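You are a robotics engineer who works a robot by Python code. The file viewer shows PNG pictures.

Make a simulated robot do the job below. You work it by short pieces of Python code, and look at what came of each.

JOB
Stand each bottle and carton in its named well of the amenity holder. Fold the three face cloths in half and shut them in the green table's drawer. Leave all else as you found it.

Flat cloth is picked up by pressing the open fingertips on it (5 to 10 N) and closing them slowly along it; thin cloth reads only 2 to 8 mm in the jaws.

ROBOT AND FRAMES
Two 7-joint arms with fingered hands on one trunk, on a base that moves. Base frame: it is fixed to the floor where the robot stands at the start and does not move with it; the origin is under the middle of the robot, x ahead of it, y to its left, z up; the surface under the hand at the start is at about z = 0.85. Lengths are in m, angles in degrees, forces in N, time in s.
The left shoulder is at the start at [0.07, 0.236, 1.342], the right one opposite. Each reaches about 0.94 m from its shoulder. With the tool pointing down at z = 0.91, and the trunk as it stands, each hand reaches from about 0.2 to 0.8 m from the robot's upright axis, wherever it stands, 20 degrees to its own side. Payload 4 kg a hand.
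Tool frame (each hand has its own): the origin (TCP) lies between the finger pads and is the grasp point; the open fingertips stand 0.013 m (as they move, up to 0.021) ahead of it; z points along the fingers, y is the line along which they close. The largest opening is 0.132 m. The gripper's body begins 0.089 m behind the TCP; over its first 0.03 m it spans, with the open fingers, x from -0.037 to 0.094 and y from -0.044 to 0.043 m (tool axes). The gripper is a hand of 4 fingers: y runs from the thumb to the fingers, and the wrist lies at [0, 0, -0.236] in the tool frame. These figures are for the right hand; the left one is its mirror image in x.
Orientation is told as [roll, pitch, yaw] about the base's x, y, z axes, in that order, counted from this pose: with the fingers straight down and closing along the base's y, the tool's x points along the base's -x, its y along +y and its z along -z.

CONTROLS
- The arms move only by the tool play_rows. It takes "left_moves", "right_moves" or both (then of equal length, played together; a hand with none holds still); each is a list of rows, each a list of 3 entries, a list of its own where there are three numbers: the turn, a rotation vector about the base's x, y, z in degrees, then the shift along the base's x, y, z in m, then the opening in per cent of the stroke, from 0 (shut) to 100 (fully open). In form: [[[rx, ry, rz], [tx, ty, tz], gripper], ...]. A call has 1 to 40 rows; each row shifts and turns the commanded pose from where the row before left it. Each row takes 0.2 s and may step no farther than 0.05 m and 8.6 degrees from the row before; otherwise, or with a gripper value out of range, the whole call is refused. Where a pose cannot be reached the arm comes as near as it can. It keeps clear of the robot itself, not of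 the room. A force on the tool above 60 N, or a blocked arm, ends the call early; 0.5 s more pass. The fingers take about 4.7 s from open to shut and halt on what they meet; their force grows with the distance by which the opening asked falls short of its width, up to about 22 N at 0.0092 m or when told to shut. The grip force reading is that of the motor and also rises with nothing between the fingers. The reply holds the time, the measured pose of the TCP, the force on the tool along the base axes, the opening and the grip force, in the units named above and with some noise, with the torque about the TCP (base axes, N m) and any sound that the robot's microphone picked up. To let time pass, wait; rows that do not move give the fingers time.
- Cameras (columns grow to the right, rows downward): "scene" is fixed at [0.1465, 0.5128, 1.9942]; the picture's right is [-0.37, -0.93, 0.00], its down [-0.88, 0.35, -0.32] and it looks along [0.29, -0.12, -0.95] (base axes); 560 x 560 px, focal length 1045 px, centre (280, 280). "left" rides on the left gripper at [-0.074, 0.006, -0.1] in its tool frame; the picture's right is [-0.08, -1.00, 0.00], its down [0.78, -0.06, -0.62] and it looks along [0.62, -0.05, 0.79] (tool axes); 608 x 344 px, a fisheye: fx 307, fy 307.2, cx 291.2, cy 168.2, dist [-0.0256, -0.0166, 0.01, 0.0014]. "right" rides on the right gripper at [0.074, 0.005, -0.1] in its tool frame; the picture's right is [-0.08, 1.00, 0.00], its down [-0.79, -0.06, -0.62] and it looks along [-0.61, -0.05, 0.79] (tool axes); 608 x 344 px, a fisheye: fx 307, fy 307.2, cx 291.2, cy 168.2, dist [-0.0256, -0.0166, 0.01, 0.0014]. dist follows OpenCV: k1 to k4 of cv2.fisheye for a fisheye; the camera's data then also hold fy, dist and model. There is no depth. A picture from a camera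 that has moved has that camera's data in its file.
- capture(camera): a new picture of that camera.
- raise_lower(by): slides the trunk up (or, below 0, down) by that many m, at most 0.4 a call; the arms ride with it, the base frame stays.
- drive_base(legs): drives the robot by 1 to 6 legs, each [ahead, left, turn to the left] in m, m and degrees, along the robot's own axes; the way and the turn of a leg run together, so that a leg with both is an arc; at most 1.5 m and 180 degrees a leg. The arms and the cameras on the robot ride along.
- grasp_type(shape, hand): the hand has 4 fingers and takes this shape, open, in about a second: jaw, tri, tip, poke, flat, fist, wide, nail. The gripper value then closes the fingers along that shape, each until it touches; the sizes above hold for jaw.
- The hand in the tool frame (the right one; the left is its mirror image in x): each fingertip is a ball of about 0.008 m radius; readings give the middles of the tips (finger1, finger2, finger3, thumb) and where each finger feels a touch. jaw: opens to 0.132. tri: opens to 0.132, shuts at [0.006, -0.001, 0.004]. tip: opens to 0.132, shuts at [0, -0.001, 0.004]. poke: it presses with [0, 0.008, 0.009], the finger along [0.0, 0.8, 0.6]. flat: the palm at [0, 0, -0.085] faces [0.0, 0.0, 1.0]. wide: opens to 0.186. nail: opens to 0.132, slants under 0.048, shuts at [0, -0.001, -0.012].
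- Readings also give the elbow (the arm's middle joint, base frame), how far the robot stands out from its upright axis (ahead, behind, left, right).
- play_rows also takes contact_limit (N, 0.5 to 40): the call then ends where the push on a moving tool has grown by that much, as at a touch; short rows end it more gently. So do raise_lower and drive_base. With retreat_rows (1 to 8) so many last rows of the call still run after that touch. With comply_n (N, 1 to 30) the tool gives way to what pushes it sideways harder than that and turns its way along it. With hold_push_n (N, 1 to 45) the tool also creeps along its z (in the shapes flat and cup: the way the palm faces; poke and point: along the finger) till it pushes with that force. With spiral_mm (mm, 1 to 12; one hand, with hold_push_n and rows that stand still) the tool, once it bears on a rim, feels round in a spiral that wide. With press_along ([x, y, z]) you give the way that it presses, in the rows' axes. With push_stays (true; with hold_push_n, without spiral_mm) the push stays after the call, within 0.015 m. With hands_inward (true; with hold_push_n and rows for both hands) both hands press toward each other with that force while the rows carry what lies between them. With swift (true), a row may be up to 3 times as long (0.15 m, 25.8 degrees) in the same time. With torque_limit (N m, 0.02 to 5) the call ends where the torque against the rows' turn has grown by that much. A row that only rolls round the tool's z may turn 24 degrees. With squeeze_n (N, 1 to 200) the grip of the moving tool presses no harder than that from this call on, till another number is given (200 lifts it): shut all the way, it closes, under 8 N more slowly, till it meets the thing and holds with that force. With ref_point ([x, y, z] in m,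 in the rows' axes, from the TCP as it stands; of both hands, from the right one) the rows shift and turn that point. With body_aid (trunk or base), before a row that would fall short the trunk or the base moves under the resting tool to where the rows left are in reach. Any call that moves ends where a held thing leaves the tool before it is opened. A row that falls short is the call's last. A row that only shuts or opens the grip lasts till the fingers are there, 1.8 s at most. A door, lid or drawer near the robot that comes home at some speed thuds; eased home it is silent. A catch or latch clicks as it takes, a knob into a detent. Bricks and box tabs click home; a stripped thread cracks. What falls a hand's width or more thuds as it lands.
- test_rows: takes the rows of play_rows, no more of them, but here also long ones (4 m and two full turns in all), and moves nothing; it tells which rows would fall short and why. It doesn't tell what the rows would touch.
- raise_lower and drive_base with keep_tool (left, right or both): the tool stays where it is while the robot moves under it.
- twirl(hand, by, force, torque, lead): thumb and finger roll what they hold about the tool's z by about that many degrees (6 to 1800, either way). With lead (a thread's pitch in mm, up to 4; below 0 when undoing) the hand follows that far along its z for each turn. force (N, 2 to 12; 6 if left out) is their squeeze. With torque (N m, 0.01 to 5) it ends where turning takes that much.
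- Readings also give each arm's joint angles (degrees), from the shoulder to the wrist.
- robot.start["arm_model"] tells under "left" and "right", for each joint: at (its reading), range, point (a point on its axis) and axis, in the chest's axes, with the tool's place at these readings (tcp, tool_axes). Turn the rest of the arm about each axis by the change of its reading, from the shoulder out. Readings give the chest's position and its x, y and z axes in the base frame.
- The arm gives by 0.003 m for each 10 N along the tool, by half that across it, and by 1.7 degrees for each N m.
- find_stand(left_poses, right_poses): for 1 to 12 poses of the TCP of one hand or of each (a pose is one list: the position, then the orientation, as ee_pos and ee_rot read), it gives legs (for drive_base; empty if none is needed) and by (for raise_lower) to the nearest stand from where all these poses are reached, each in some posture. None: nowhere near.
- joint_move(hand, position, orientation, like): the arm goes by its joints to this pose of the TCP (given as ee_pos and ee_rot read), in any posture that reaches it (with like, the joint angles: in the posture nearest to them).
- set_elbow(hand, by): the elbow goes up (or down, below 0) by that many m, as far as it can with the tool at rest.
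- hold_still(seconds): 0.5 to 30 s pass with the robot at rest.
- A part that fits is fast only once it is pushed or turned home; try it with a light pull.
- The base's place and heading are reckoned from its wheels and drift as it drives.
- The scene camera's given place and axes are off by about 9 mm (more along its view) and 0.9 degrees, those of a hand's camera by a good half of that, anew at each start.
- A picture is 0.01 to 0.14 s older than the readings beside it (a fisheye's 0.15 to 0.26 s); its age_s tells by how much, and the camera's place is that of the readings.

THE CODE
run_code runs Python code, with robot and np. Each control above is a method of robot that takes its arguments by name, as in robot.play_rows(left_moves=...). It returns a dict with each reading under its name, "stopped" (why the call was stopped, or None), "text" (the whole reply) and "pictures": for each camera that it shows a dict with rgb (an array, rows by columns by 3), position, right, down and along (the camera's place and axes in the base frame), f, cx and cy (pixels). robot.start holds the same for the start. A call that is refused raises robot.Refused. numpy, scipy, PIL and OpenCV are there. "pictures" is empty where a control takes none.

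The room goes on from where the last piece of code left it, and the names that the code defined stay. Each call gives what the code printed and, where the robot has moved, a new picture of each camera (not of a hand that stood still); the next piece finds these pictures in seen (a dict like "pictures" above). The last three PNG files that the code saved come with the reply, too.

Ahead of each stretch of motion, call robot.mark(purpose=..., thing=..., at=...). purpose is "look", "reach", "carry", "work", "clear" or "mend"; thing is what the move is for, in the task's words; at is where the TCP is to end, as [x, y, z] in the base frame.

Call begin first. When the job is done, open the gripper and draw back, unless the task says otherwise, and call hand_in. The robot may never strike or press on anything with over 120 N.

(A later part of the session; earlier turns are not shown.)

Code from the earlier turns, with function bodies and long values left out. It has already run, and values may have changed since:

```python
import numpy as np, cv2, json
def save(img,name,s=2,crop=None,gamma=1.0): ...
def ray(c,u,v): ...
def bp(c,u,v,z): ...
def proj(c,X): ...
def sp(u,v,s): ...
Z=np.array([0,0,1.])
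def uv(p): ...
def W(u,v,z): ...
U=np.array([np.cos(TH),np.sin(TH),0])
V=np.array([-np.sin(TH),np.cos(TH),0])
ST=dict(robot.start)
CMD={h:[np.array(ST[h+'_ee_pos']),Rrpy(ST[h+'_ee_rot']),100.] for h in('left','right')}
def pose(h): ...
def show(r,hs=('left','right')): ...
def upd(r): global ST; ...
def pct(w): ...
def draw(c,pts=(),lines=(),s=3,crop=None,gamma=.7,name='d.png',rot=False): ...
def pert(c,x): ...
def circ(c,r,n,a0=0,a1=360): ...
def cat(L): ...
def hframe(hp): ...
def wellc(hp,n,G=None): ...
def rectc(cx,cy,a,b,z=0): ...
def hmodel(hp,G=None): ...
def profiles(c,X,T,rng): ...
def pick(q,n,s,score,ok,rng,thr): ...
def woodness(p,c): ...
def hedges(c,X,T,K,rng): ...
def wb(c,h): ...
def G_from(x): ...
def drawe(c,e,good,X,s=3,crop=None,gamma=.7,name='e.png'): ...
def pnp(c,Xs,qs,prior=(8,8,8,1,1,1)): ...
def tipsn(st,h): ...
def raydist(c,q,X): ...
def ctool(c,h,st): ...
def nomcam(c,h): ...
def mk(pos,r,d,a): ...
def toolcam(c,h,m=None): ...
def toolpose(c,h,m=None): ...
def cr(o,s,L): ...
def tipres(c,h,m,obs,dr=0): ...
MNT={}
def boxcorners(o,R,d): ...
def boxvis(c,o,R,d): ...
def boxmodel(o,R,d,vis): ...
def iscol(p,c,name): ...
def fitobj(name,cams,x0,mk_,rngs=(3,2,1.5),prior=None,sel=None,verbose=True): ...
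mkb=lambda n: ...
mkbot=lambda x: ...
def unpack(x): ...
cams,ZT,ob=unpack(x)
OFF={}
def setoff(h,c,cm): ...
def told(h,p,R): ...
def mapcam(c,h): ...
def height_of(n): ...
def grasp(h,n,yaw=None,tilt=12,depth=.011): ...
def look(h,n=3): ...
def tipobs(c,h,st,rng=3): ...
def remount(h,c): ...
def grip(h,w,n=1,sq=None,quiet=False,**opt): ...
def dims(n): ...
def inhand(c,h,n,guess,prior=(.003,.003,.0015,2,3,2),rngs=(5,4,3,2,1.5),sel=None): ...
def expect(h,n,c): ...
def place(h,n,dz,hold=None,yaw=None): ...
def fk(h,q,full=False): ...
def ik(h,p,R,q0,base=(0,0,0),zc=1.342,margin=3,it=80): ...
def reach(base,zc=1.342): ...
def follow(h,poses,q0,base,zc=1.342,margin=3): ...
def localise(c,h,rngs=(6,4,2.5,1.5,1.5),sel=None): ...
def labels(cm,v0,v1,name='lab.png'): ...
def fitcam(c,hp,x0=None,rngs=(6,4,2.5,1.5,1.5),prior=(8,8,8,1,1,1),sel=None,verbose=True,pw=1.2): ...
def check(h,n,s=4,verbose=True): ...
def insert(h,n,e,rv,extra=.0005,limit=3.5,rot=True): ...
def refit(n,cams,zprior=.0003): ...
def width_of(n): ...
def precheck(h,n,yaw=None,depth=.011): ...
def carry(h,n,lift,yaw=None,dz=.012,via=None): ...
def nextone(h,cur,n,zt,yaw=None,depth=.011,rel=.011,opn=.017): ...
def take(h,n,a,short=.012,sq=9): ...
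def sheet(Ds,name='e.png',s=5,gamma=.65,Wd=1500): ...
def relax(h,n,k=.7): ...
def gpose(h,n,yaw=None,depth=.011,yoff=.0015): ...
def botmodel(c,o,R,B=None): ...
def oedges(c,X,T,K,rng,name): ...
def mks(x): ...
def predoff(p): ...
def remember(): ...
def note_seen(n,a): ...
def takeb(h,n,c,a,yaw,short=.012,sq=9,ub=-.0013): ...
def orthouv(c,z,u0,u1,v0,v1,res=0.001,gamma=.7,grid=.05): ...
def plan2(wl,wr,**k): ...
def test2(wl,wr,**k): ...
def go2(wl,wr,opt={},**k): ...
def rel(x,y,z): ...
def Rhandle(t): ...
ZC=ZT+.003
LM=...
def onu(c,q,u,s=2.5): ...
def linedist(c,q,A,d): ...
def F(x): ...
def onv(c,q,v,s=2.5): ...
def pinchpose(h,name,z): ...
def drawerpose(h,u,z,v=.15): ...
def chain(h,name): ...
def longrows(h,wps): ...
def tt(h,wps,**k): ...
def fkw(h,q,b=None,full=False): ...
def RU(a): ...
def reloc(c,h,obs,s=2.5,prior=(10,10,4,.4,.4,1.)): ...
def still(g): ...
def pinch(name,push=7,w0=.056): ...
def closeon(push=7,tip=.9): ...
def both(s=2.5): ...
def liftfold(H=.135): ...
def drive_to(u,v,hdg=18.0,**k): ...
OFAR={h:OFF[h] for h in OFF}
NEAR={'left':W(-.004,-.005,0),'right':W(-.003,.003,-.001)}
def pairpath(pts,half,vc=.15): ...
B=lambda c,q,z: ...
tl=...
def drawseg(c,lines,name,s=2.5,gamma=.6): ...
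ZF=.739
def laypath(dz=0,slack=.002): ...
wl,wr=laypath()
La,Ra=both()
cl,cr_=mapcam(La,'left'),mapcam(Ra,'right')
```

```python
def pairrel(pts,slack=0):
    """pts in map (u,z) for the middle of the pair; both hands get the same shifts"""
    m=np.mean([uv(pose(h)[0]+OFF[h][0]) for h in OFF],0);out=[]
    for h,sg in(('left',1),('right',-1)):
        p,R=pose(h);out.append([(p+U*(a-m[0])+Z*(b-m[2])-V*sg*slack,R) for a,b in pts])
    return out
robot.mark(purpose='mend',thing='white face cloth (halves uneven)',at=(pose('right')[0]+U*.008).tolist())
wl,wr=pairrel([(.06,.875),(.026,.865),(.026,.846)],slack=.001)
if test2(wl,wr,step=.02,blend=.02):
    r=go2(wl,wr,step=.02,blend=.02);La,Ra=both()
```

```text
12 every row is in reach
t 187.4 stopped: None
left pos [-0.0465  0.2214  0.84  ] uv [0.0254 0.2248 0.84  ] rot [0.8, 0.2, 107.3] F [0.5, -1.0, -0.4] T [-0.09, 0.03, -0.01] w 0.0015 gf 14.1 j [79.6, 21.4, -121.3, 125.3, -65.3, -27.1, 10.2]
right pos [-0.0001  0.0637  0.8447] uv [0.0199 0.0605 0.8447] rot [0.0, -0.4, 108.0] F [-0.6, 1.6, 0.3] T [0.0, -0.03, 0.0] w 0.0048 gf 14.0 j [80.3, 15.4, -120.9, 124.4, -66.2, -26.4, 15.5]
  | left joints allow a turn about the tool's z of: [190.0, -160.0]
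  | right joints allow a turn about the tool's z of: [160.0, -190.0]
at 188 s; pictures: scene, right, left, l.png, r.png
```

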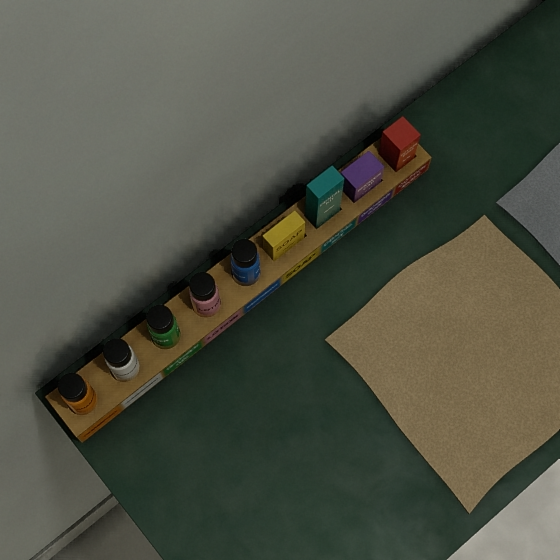

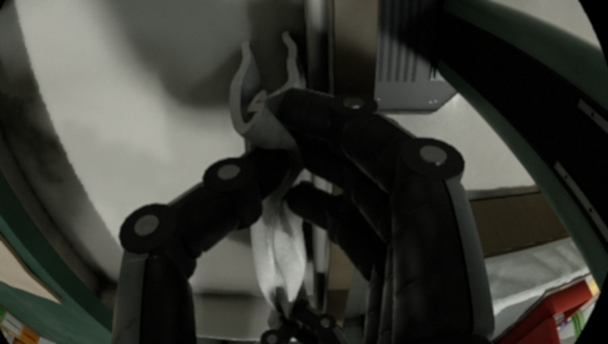

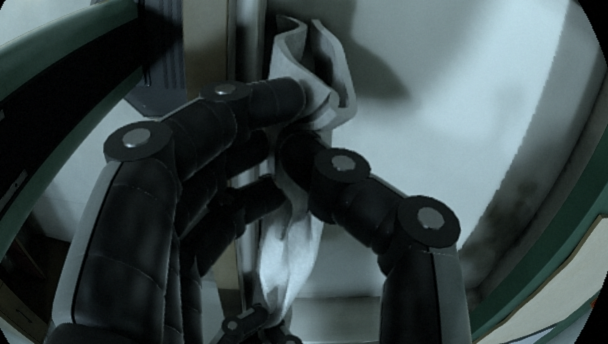

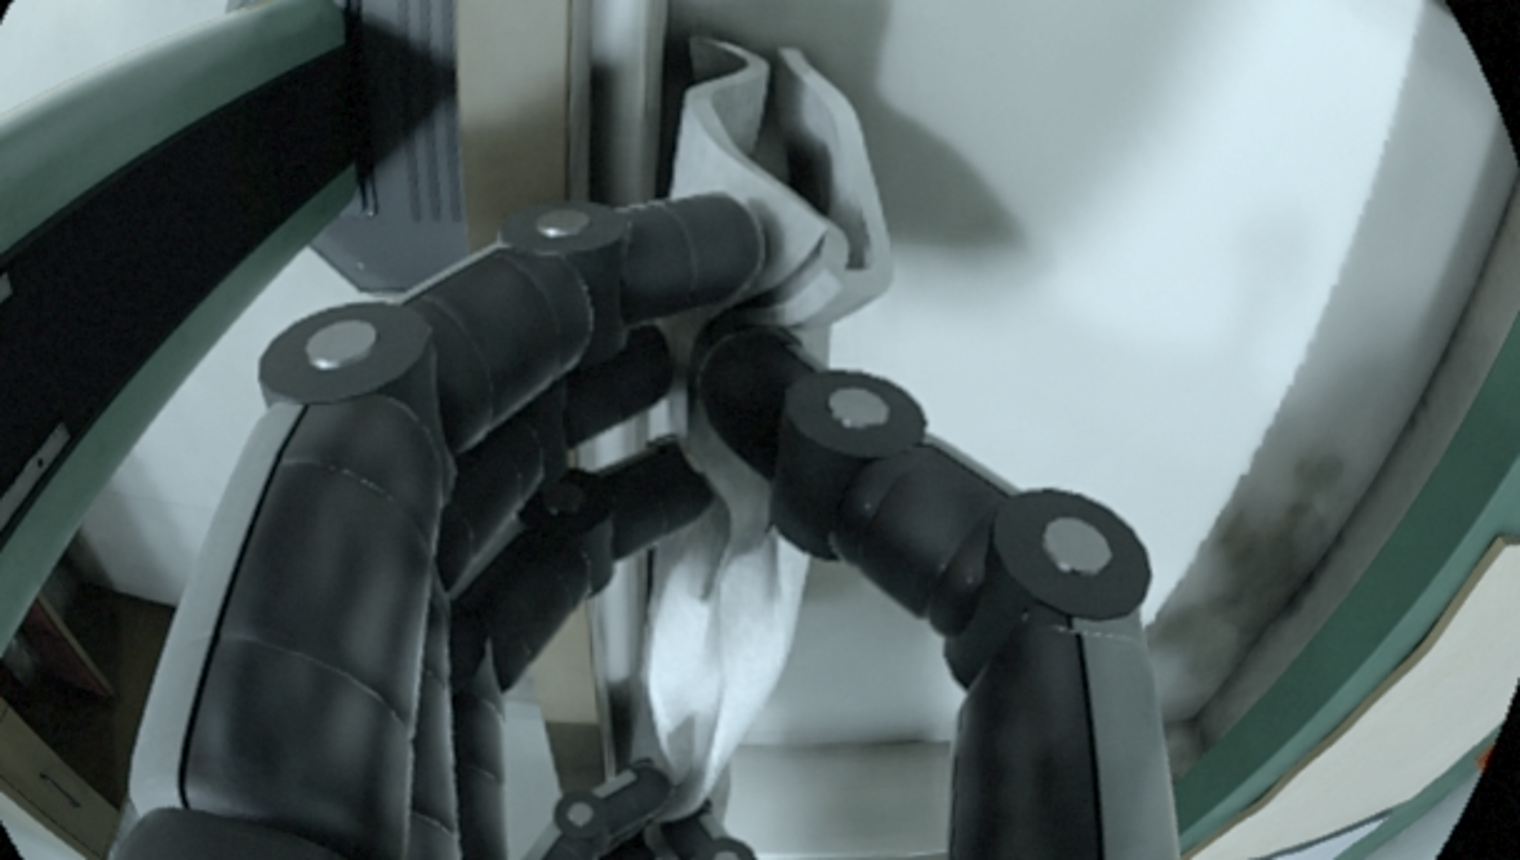

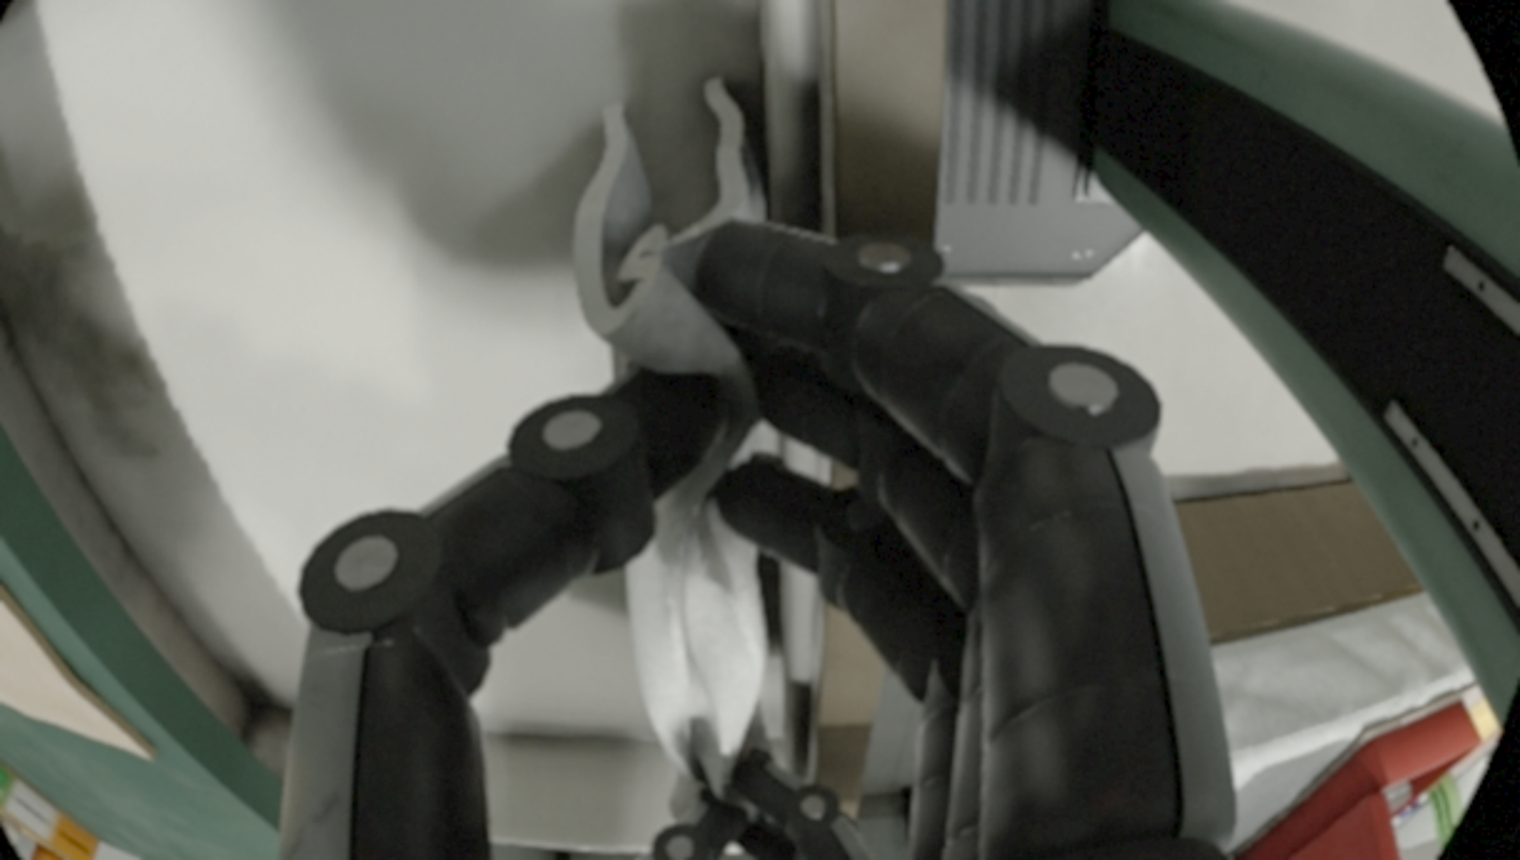

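```python
wl,wr=pairrel([(.038,.826),(.115,.785),(.15,.769),(.172,.768)])
r=go2(wl,wr,step=.012,blend=.012);La,Ra=both()
```

```text
t 191.6 stopped: None
left pos [0.0923 0.2661 0.7635] uv [0.1712 0.2237 0.7635] rot [0.9, 0.3, 107.2] F [0.5, -2.1, 0.7] T [-0.08, 0.02, -0.02] w 0.0015 gf 14.5 j [76.1, 19.2, -121.6, 92.5, -54.2, -13.9, -17.9]
right pos [0.1381 0.1093 0.7676] uv [0.1654 0.0604 0.7676] rot [0.0, -0.5, 108.0] F [-0.7, 2.7, 0.3] T [-0.02, 0.02, 0.0] w 0.0042 gf 13.9 j [76.7, 14.8, -122.0, 92.1, -54.4, -14.2, -13.9]
  | left joints allow a turn about the tool's z of: [170.0, -210.0]
  | right joints allow a turn about the tool's z of: [200.0, -170.0]
at 192 s; pictures: scene, right, left, l.png, r.png
```

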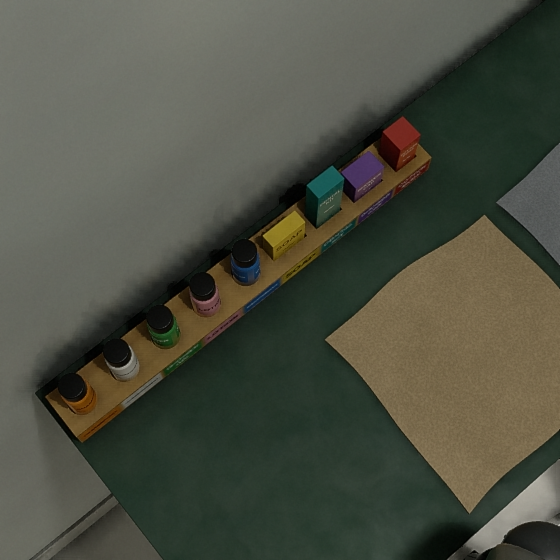

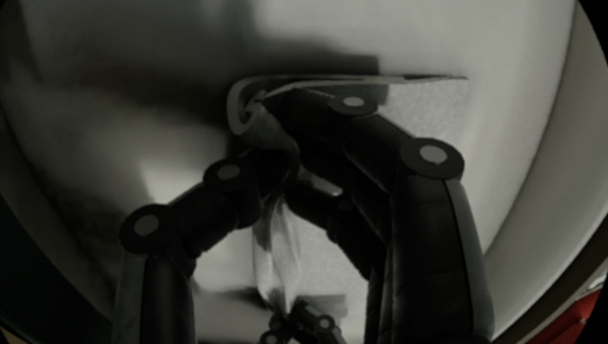

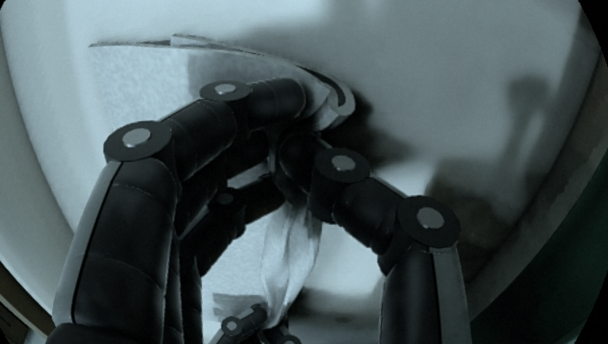

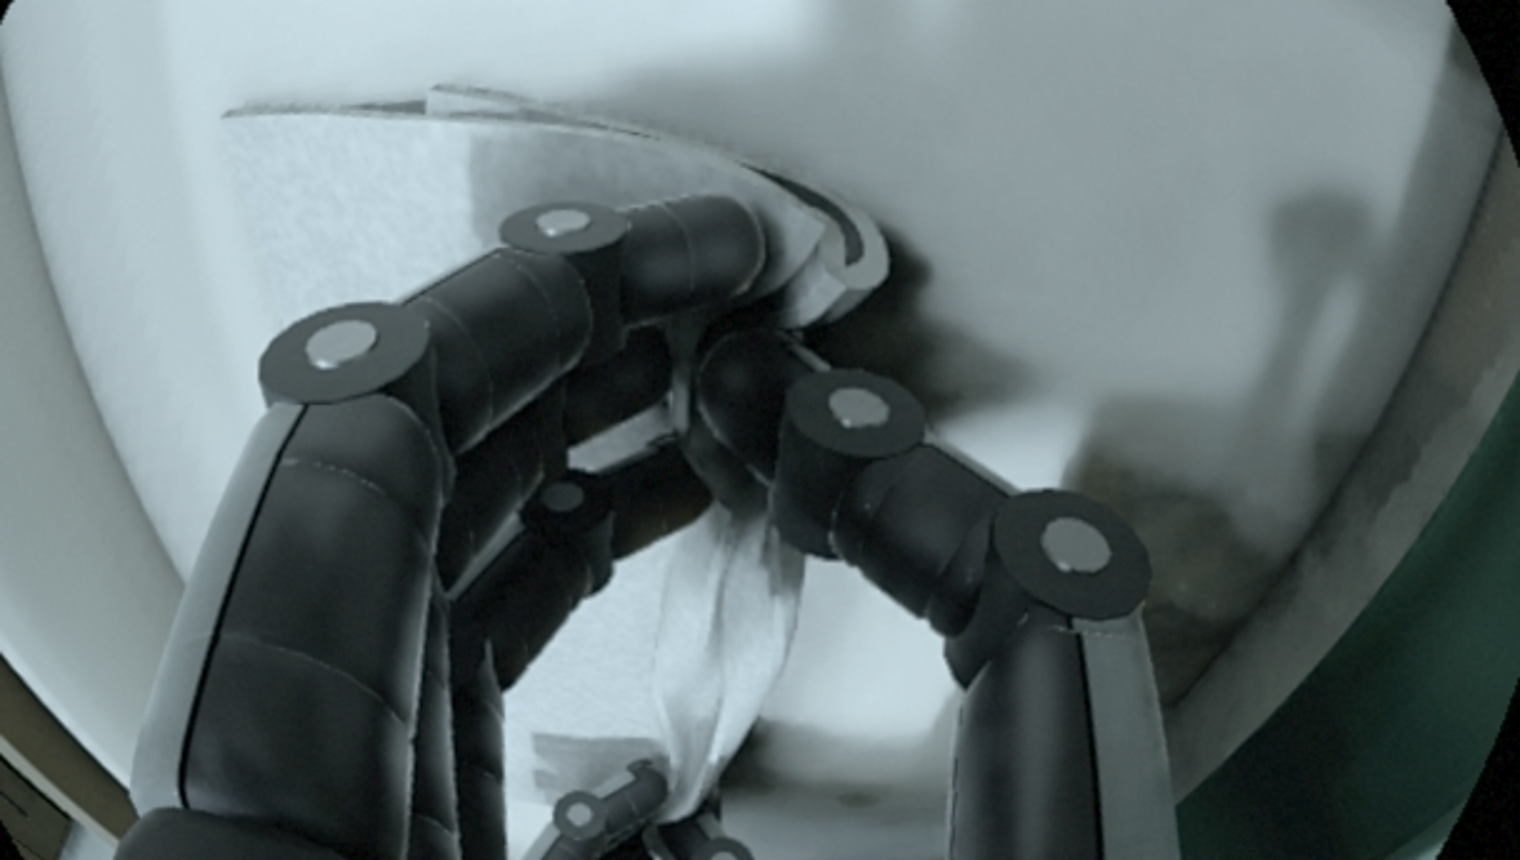

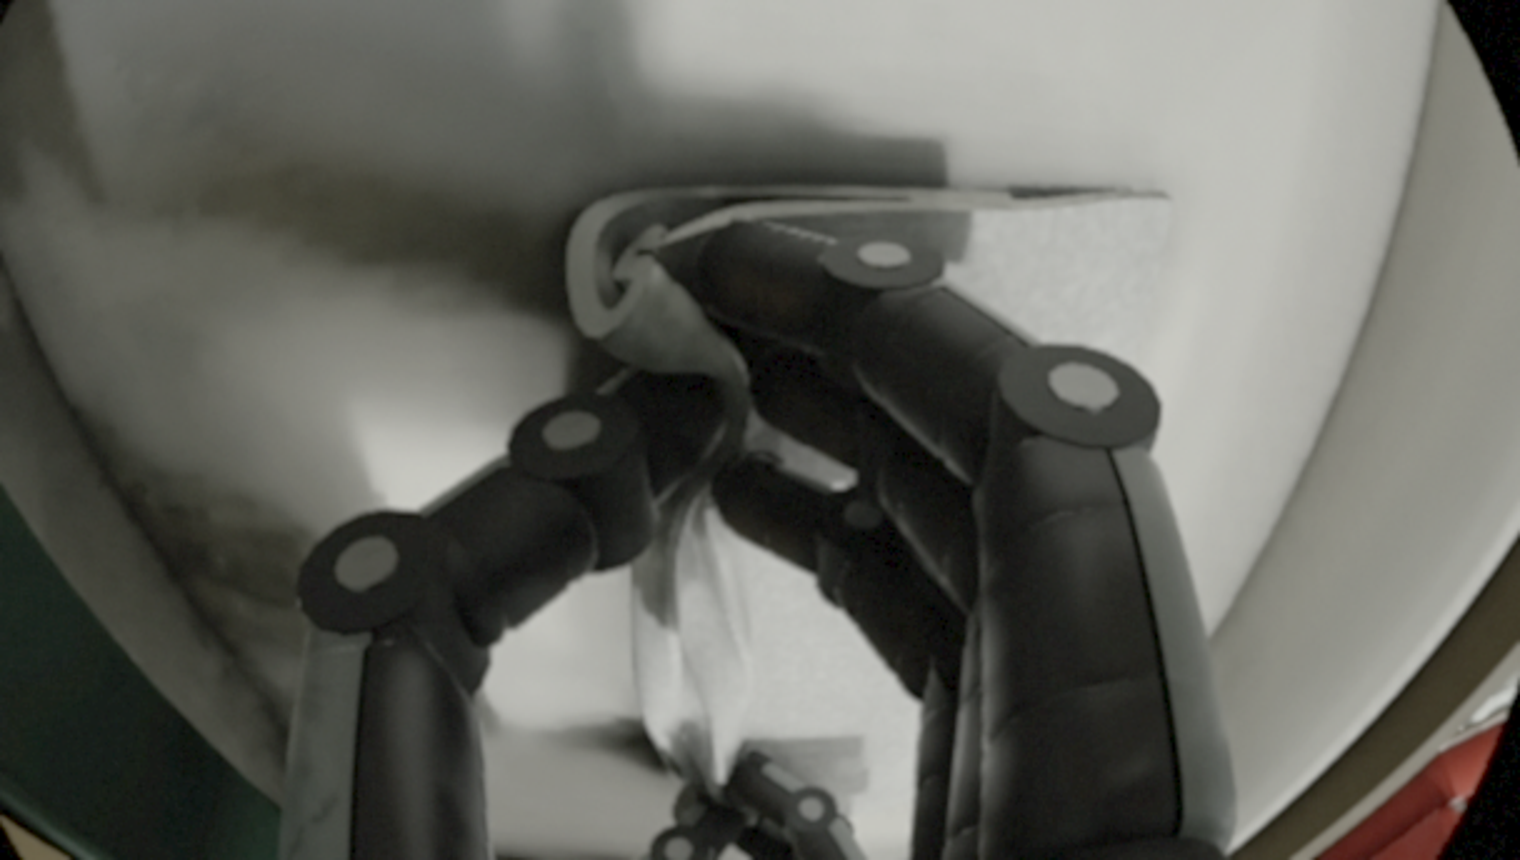

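```python
def tplane(h,q,z,slope=0):
    t=toolcam(La if h=='left' else Ra,h,MNT[h]);d=ray(t,*sp(*q,2.5));p=t['position']
    s=(z+slope*p[1]-p[2])/(d[2]-slope*d[1]);return (p+d*s).round(4)
print('pinched on the table:')
print(' L near',tplane('left',(176,145),.0125,.02),'far',tplane('left',(1253,243),.0125,.02))
print(' R near',tplane('right',(1227,222),.0125,.015),'far',tplane('right',(217,287),.0125,.015))
print('open on the table:')
print(' L near',tplane('left',(82,165),.013),'far',tplane('left',(1350,252),.013))
print(' R near',tplane('right',(1320,243),.013),'far',tplane('right',(121,305),.013))
print('now')
print(' L top',tplane('left',(222,117),.022),'lower',tplane('left',(429,90),.022))
print(' R top',tplane('right',(1170,197),.022),'lower',tplane('right',(1010,195),.022))
print(ST['left_fingertips'],ST['right_fingertips'])
save(La,'l.png',8,crop=(230,40,400,160),gamma=.7);save(Ra,'r.png',8,crop=(200,50,370,170),gamma=.5)
```

```text
pinched on the table:
 L near [-0.0371  0.0983  0.0145] far [-0.0339 -0.0931  0.0106]
 R near [0.0268 0.0943 0.0139] far [ 0.0282 -0.092   0.0111]
open on the table:
 L near [-0.0366  0.1243  0.013 ] far [-0.037 -0.124  0.013]
 R near [0.0243 0.1195 0.013 ] far [ 0.0281 -0.1247  0.013 ]
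now
 L top [-0.0392  0.092   0.022 ] lower [-0.0407  0.0494  0.022 ]
 R top [0.0277 0.0855 0.022 ] lower [0.0269 0.0528 0.022 ]
[[-0.023, 0.0041, 0.0029], [0.0004, 0.0135, 0.0075], [0.0234, 0.006, 0.0049], [0.0002, -0.0057, 0.0021]] [[0.0227, 0.0068, 0.004], [0.0005, 0.0151, 0.0063], [-0.0229, 0.0059, 0.0043], [0.0, -0.0069, 0.0018]]
at 192 s; pictures: l.png, r.png
```

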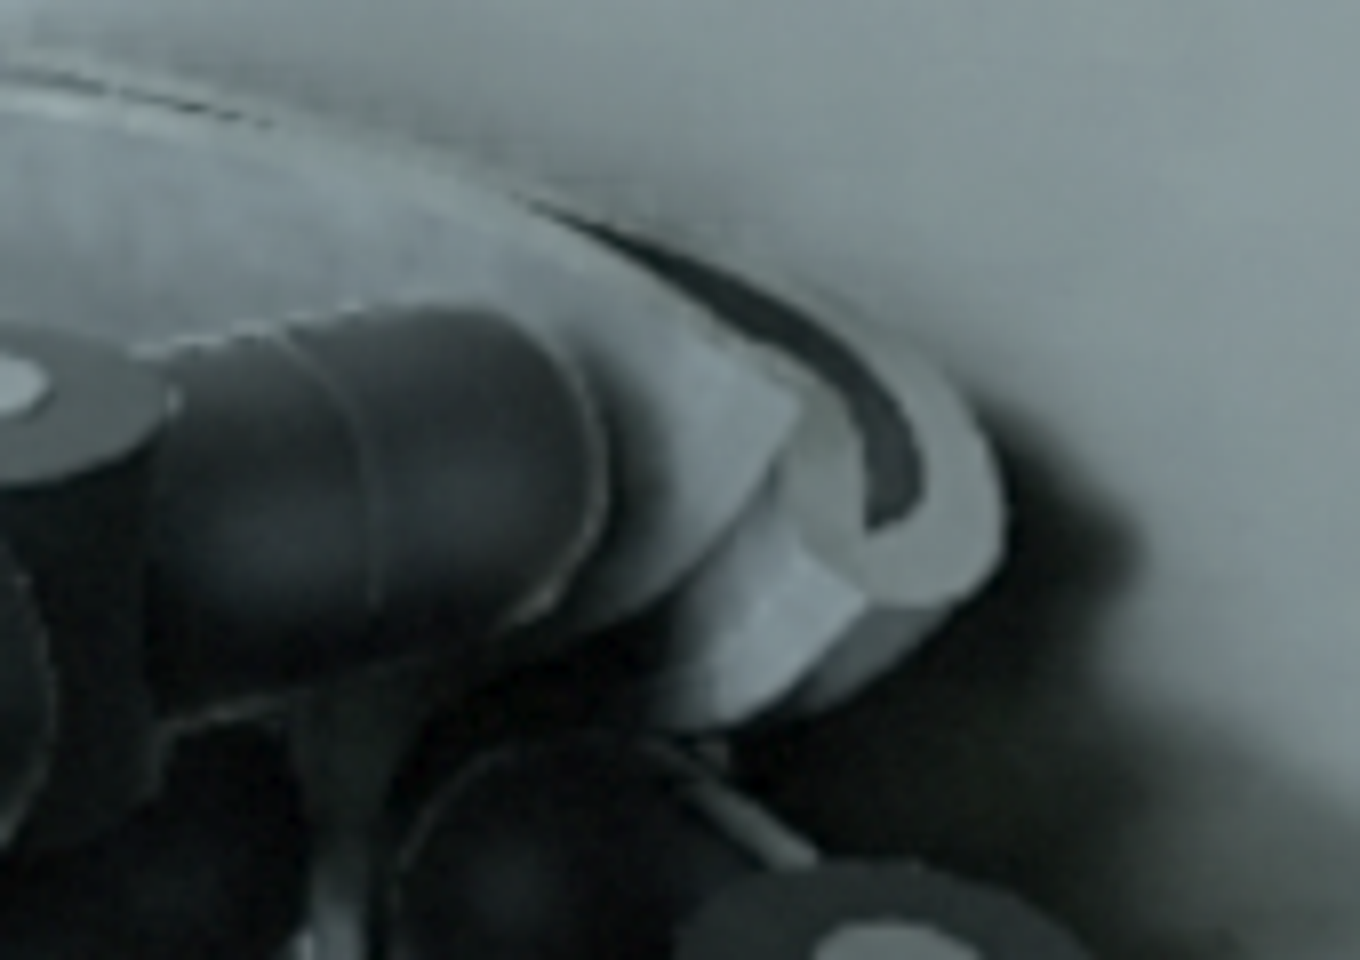

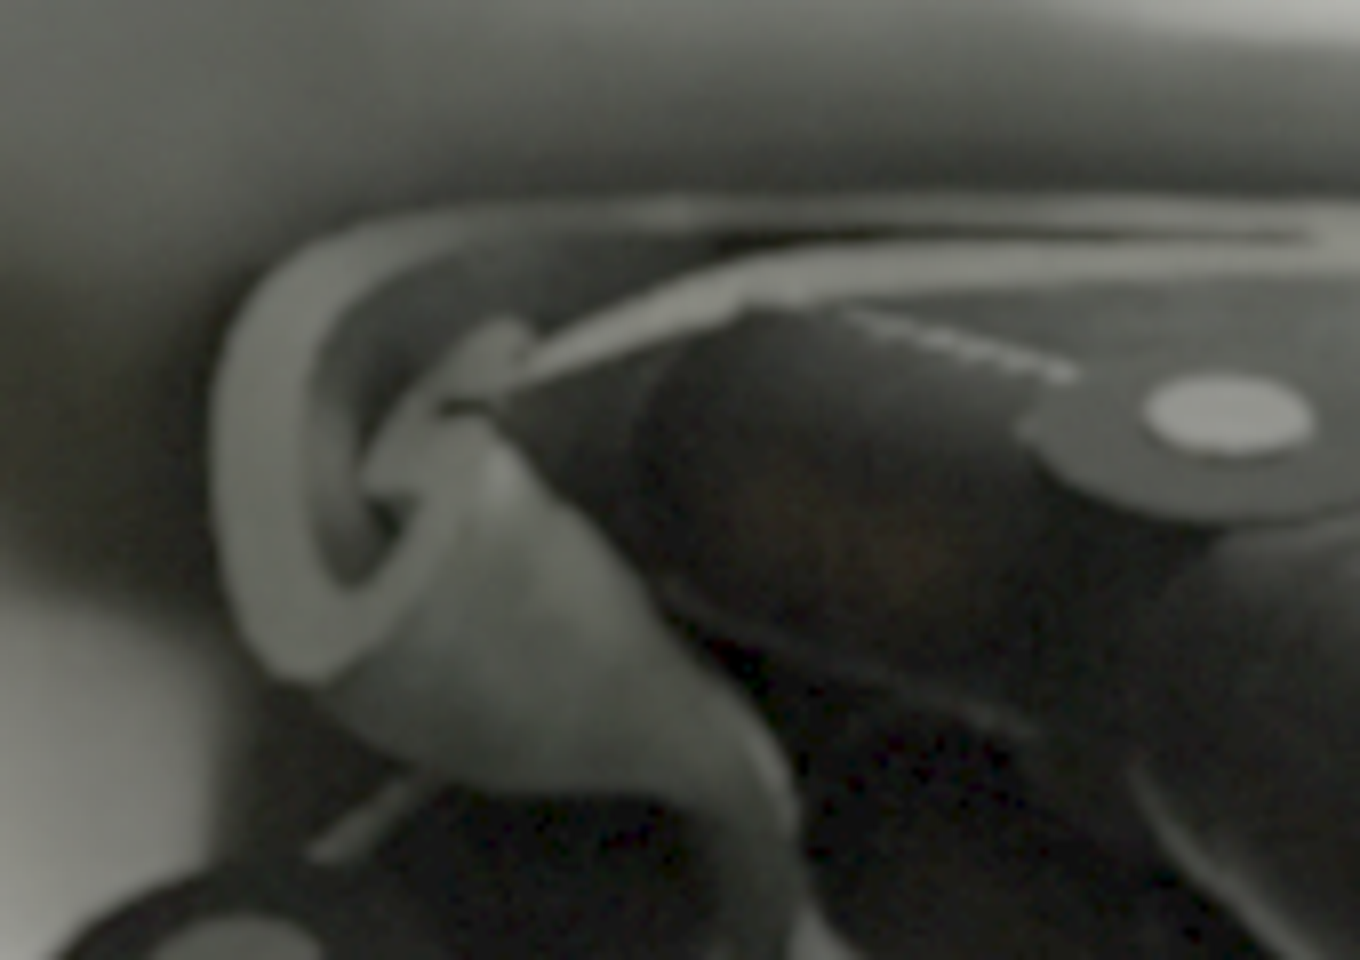

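```python
robot.mark(purpose='mend',thing='white face cloth (halves uneven)',at=(pose('right')[0]-U*.09).tolist())
wl,wr=pairrel([(.172,.82),(.188,.875)],slack=.0005)
r=go2(wl,wr,step=.018,blend=.02)
wl,wr=pairrel([(.186,.848),(.165,.826),(.115,.785),(.095,.771),(.082,.769)])
r=go2(wl,wr,step=.012,blend=.012);La,Ra=both()
```

```text
t 194.4 stopped: None
left pos [0.1101 0.2709 0.869 ] uv [0.1896 0.2226 0.869 ] rot [0.9, 0.2, 107.3] F [0.3, -0.3, -0.2] T [-0.09, 0.04, -0.01] w 0.0015 gf 14.4 j [87.7, 22.6, -116.5, 103.2, -63.6, -7.5, -11.1]
right pos [0.1553 0.1157 0.8729] uv [0.1838 0.0611 0.8729] rot [0.0, -0.4, 108.0] F [-0.3, 1.0, 0.3] T [-0.06, -0.01, 0.0] w 0.0042 gf 13.8 j [88.1, 18.1, -116.3, 102.7, -63.6, -7.6, -7.3]
  | left joints allow a turn about the tool's z of: [170.0, -190.0]
  | right joints allow a turn about the tool's z of: [180.0, -180.0]
t 198.2 stopped: None
left pos [0.0066 0.2369 0.765 ] uv [0.0807 0.2228 0.765 ] rot [0.8, 0.3, 107.3] F [0.2, -0.3, -0.1] T [-0.1, 0.0, -0.02] w 0.0015 gf 13.6 j [74.0, 20.7, -123.8, 107.0, -55.1, -24.6, -7.5]
right pos [0.0517 0.0823 0.7692] uv [0.0749 0.0619 0.7692] rot [0.0, -0.4, 107.9] F [-0.1, 0.9, 0.2] T [0.01, 0.0, -0.01] w 0.0029 gf 14.6 j [74.3, 15.8, -123.8, 106.3, -56.1, -24.9, -2.9]
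  | left joints allow a turn about the tool's z of: [170.0, -190.0]
  | right joints allow a turn about the tool's z of: [190.0, -180.0]
at 198 s; pictures: scene, right, left, l.png, r.png
```

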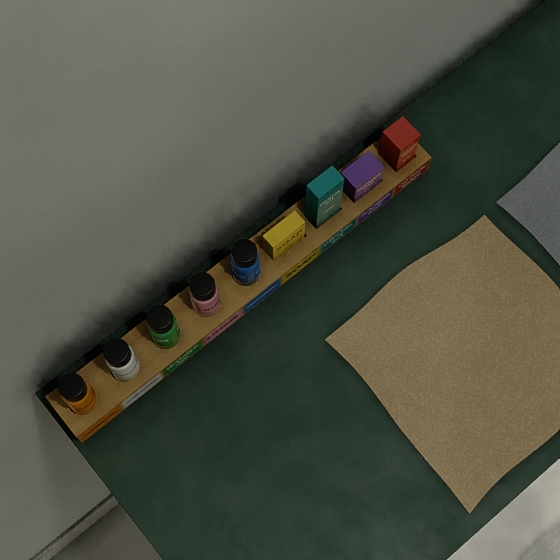

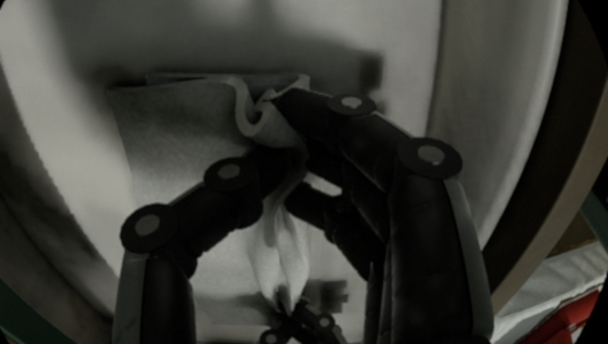

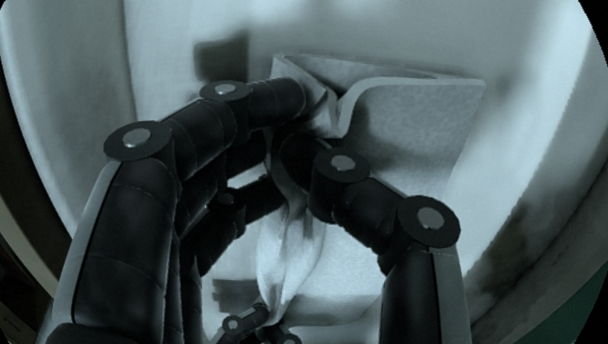

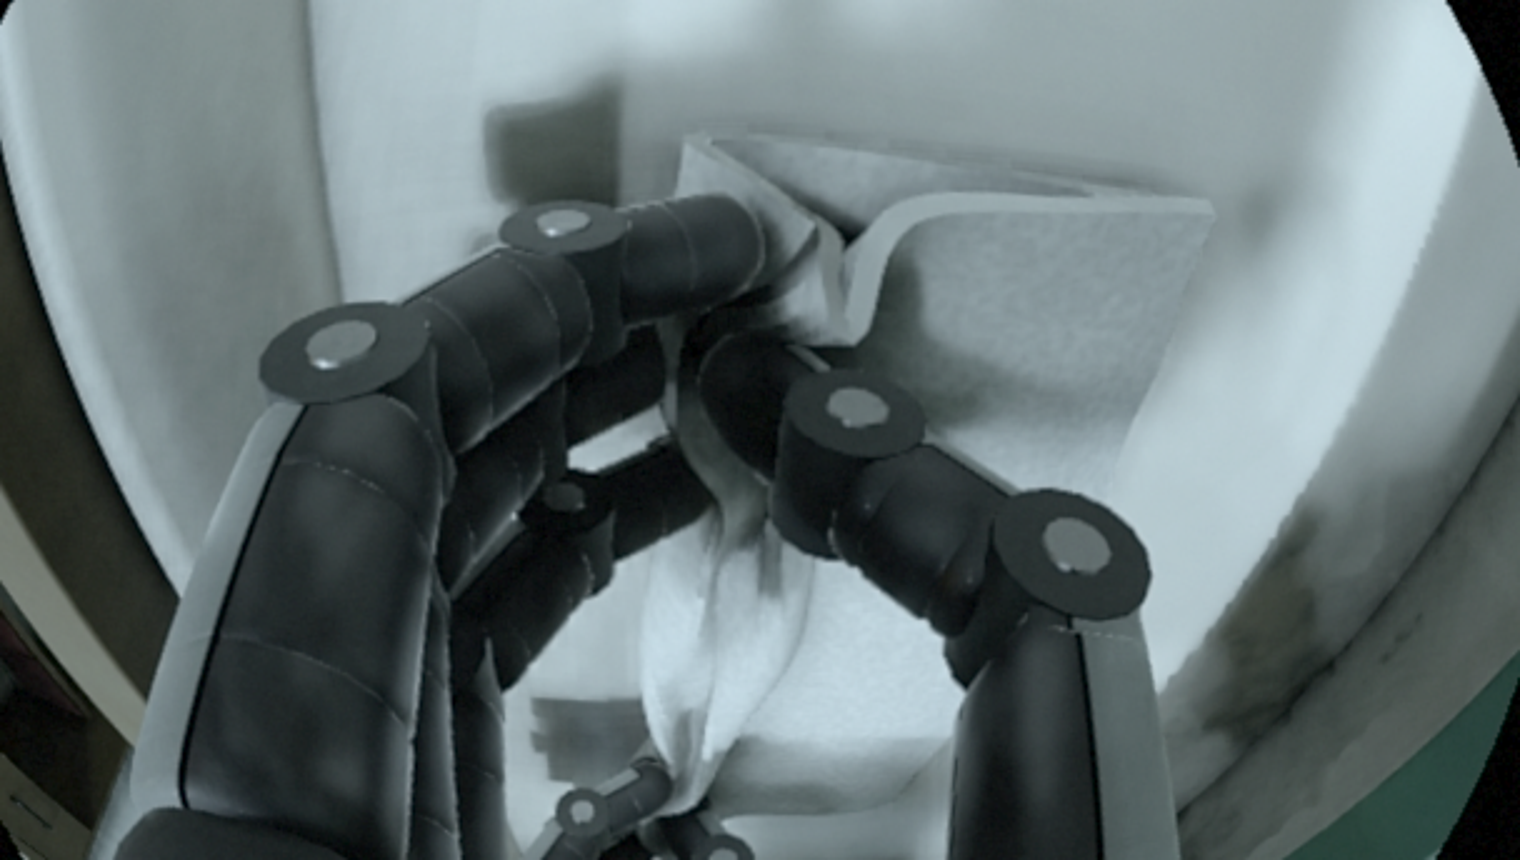

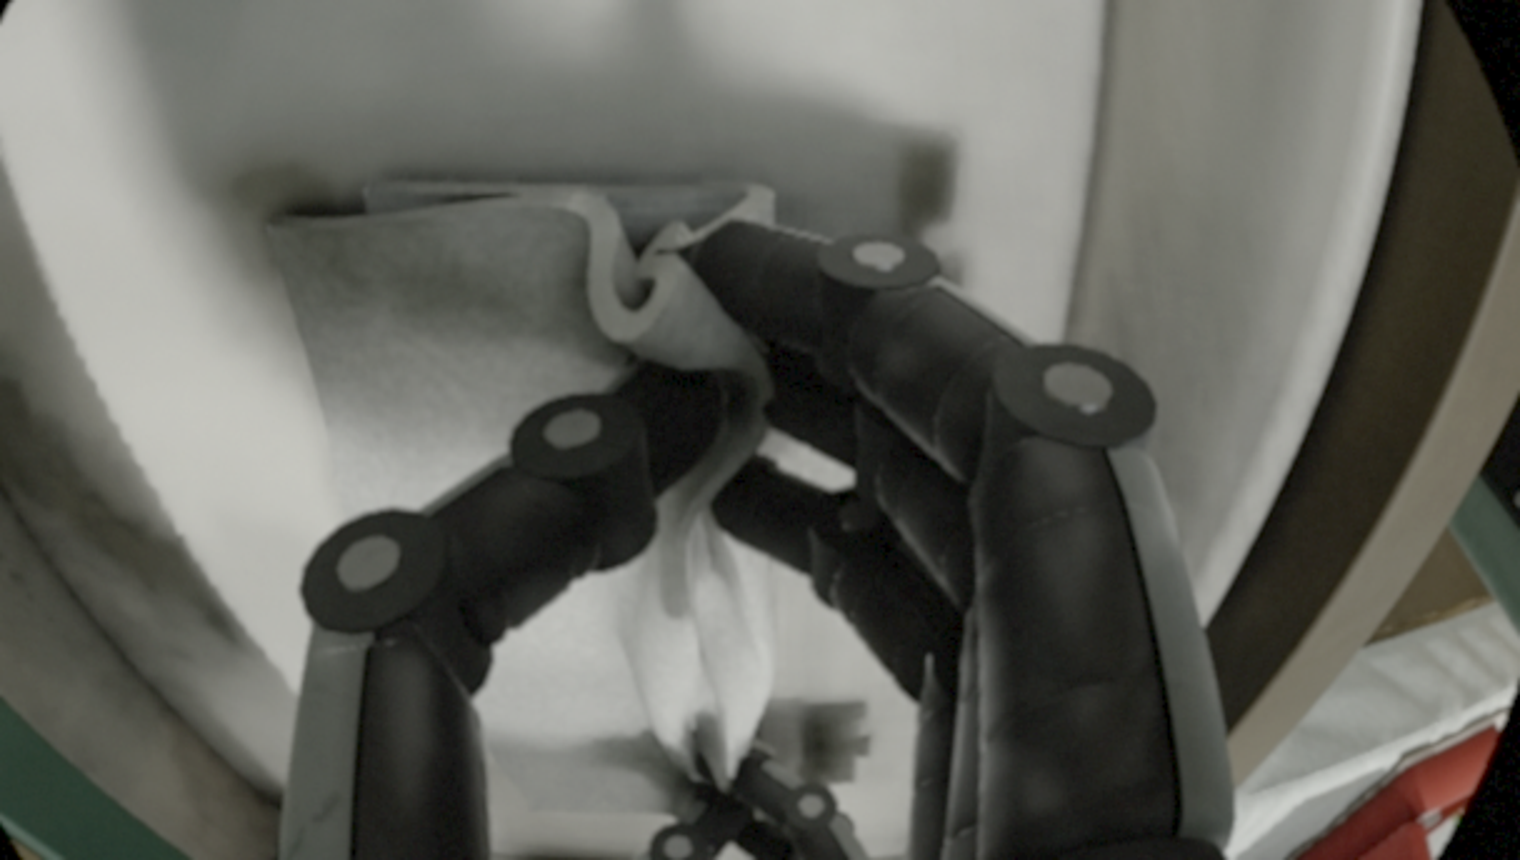

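```python
import inspect
print(CMD, OFF, OFAR, NEAR)
both()
```

```text
{'left': [array([0.0072, 0.2369, 0.7643]), array([[ 0.2974, -0.9547, -0.014 ],
       [-0.9548, -0.2973, -0.008 ],
       [ 0.0035,  0.0157, -0.9999]]), 0], 'right': [array([0.0524, 0.0817, 0.7682]), array([[ 0.309 , -0.9511, -0.0022],
       [-0.951 , -0.309 ,  0.0066],
       [-0.007 ,  0.    , -1.    ]]), 0]} {'left': (array([-0.0023,  0.01  ,  0.0049]), array([[ 0.9999, -0.0126, -0.0114],
       [ 0.0125,  0.9999, -0.0063],
       [ 0.0114,  0.0061,  0.9999]])), 'right': (array([0.0039, 0.0084, 0.0006]), array([[ 1.    , -0.0046, -0.0028],
       [ 0.0047,  1.    ,  0.0068],
       [ 0.0028, -0.0068,  1.    ]]))} {'left': (array([-0.    ,  0.016 ,  0.0049]), array([[ 0.9999, -0.0126, -0.0114],
       [ 0.0125,  0.9999, -0.0063],
       [ 0.0114,  0.0061,  0.9999]])), 'right': (array([0.0077, 0.0065, 0.0016]), array([[ 1.    , -0.0046, -0.0028],
       [ 0.0047,  1.    ,  0.0068],
       [ 0.0028, -0.0068,  1.    ]]))} {'left': array([-0.0022, -0.006 ,  0.    ]), 'right': array([-0.0038,  0.0019, -0.001 ])}
at 198 s; pictures: l.png, r.png
```

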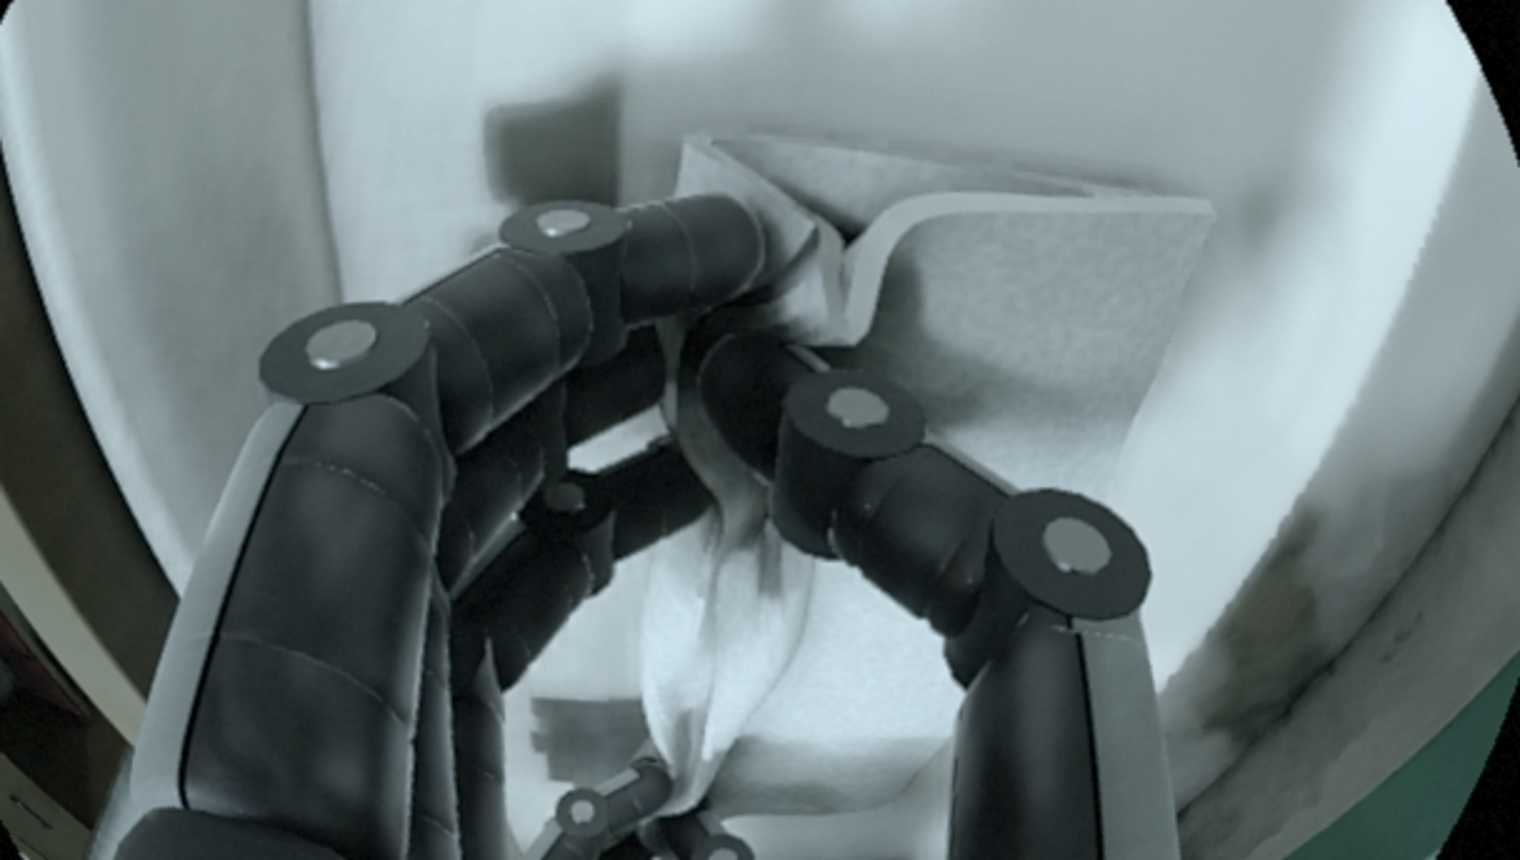

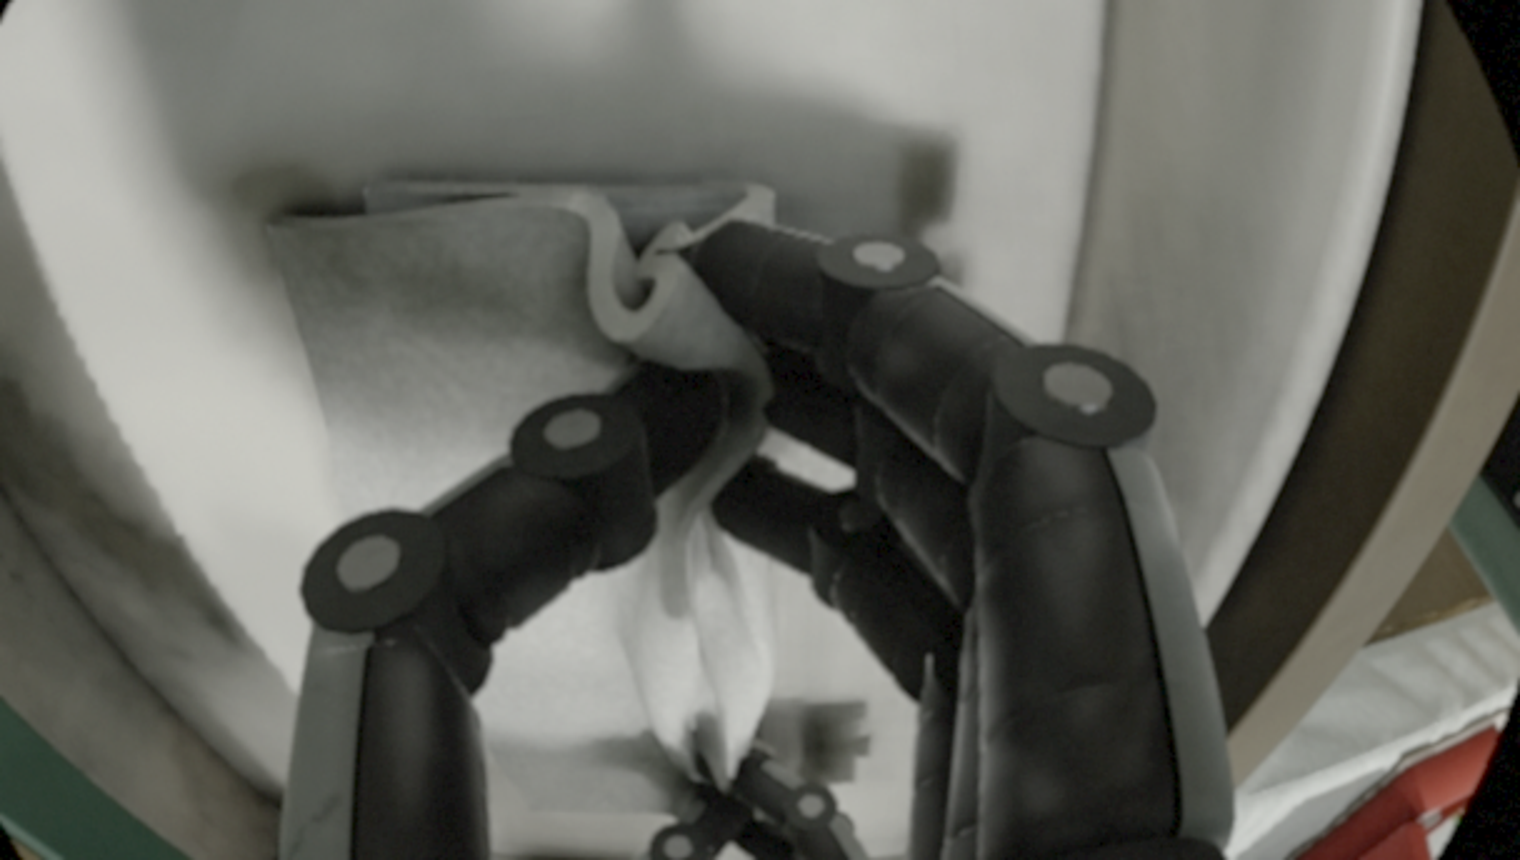

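```python
robot.mark(purpose='clear',thing='white face cloth',at=W(.085,.15,.865).tolist())
rows=[[[0,0,0],[0,0,0],pct(w)] for w in (.012,.018,.024,.028)]+[[[0,0,0],[0,0,0],pct(.03)]]+[[[0,0,0],[0,0,dz],pct(.03)] for dz in (.006,.012,.018,.02,.02,.014)]
r=upd(robot.play_rows(left_moves=rows,right_moves=rows));show(r)
for h in CMD:
    CMD[h][0],CMD[h][1]=pose(h);CMD[h][2]=pct(.03)
La,Ra=both()
```

```text
t 202.3 stopped: None
left pos [0.006 0.237 0.855] uv [0.0801 0.2231 0.855 ] rot [0.8, 0.2, 107.3] F [-0.1, 0.5, -0.4] T [-0.08, -0.01, -0.01] w 0.0283 gf 0.0 j [83.9, 23.1, -119.2, 120.0, -64.4, -19.5, 3.5]
right pos [0.052  0.0824 0.8589] uv [0.0752 0.0619 0.8589] rot [0.0, -0.4, 107.9] F [0.4, 0.2, 0.2] T [-0.02, 0.05, -0.01] w 0.0283 gf 0.1 j [84.3, 17.8, -118.6, 119.0, -65.0, -19.3, 7.9]
  | left joints allow a turn about the tool's z of: [180.0, -170.0]
  | right joints allow a turn about the tool's z of: [170.0, -190.0]
at 202 s; pictures: scene, right, left, l.png, r.png
```

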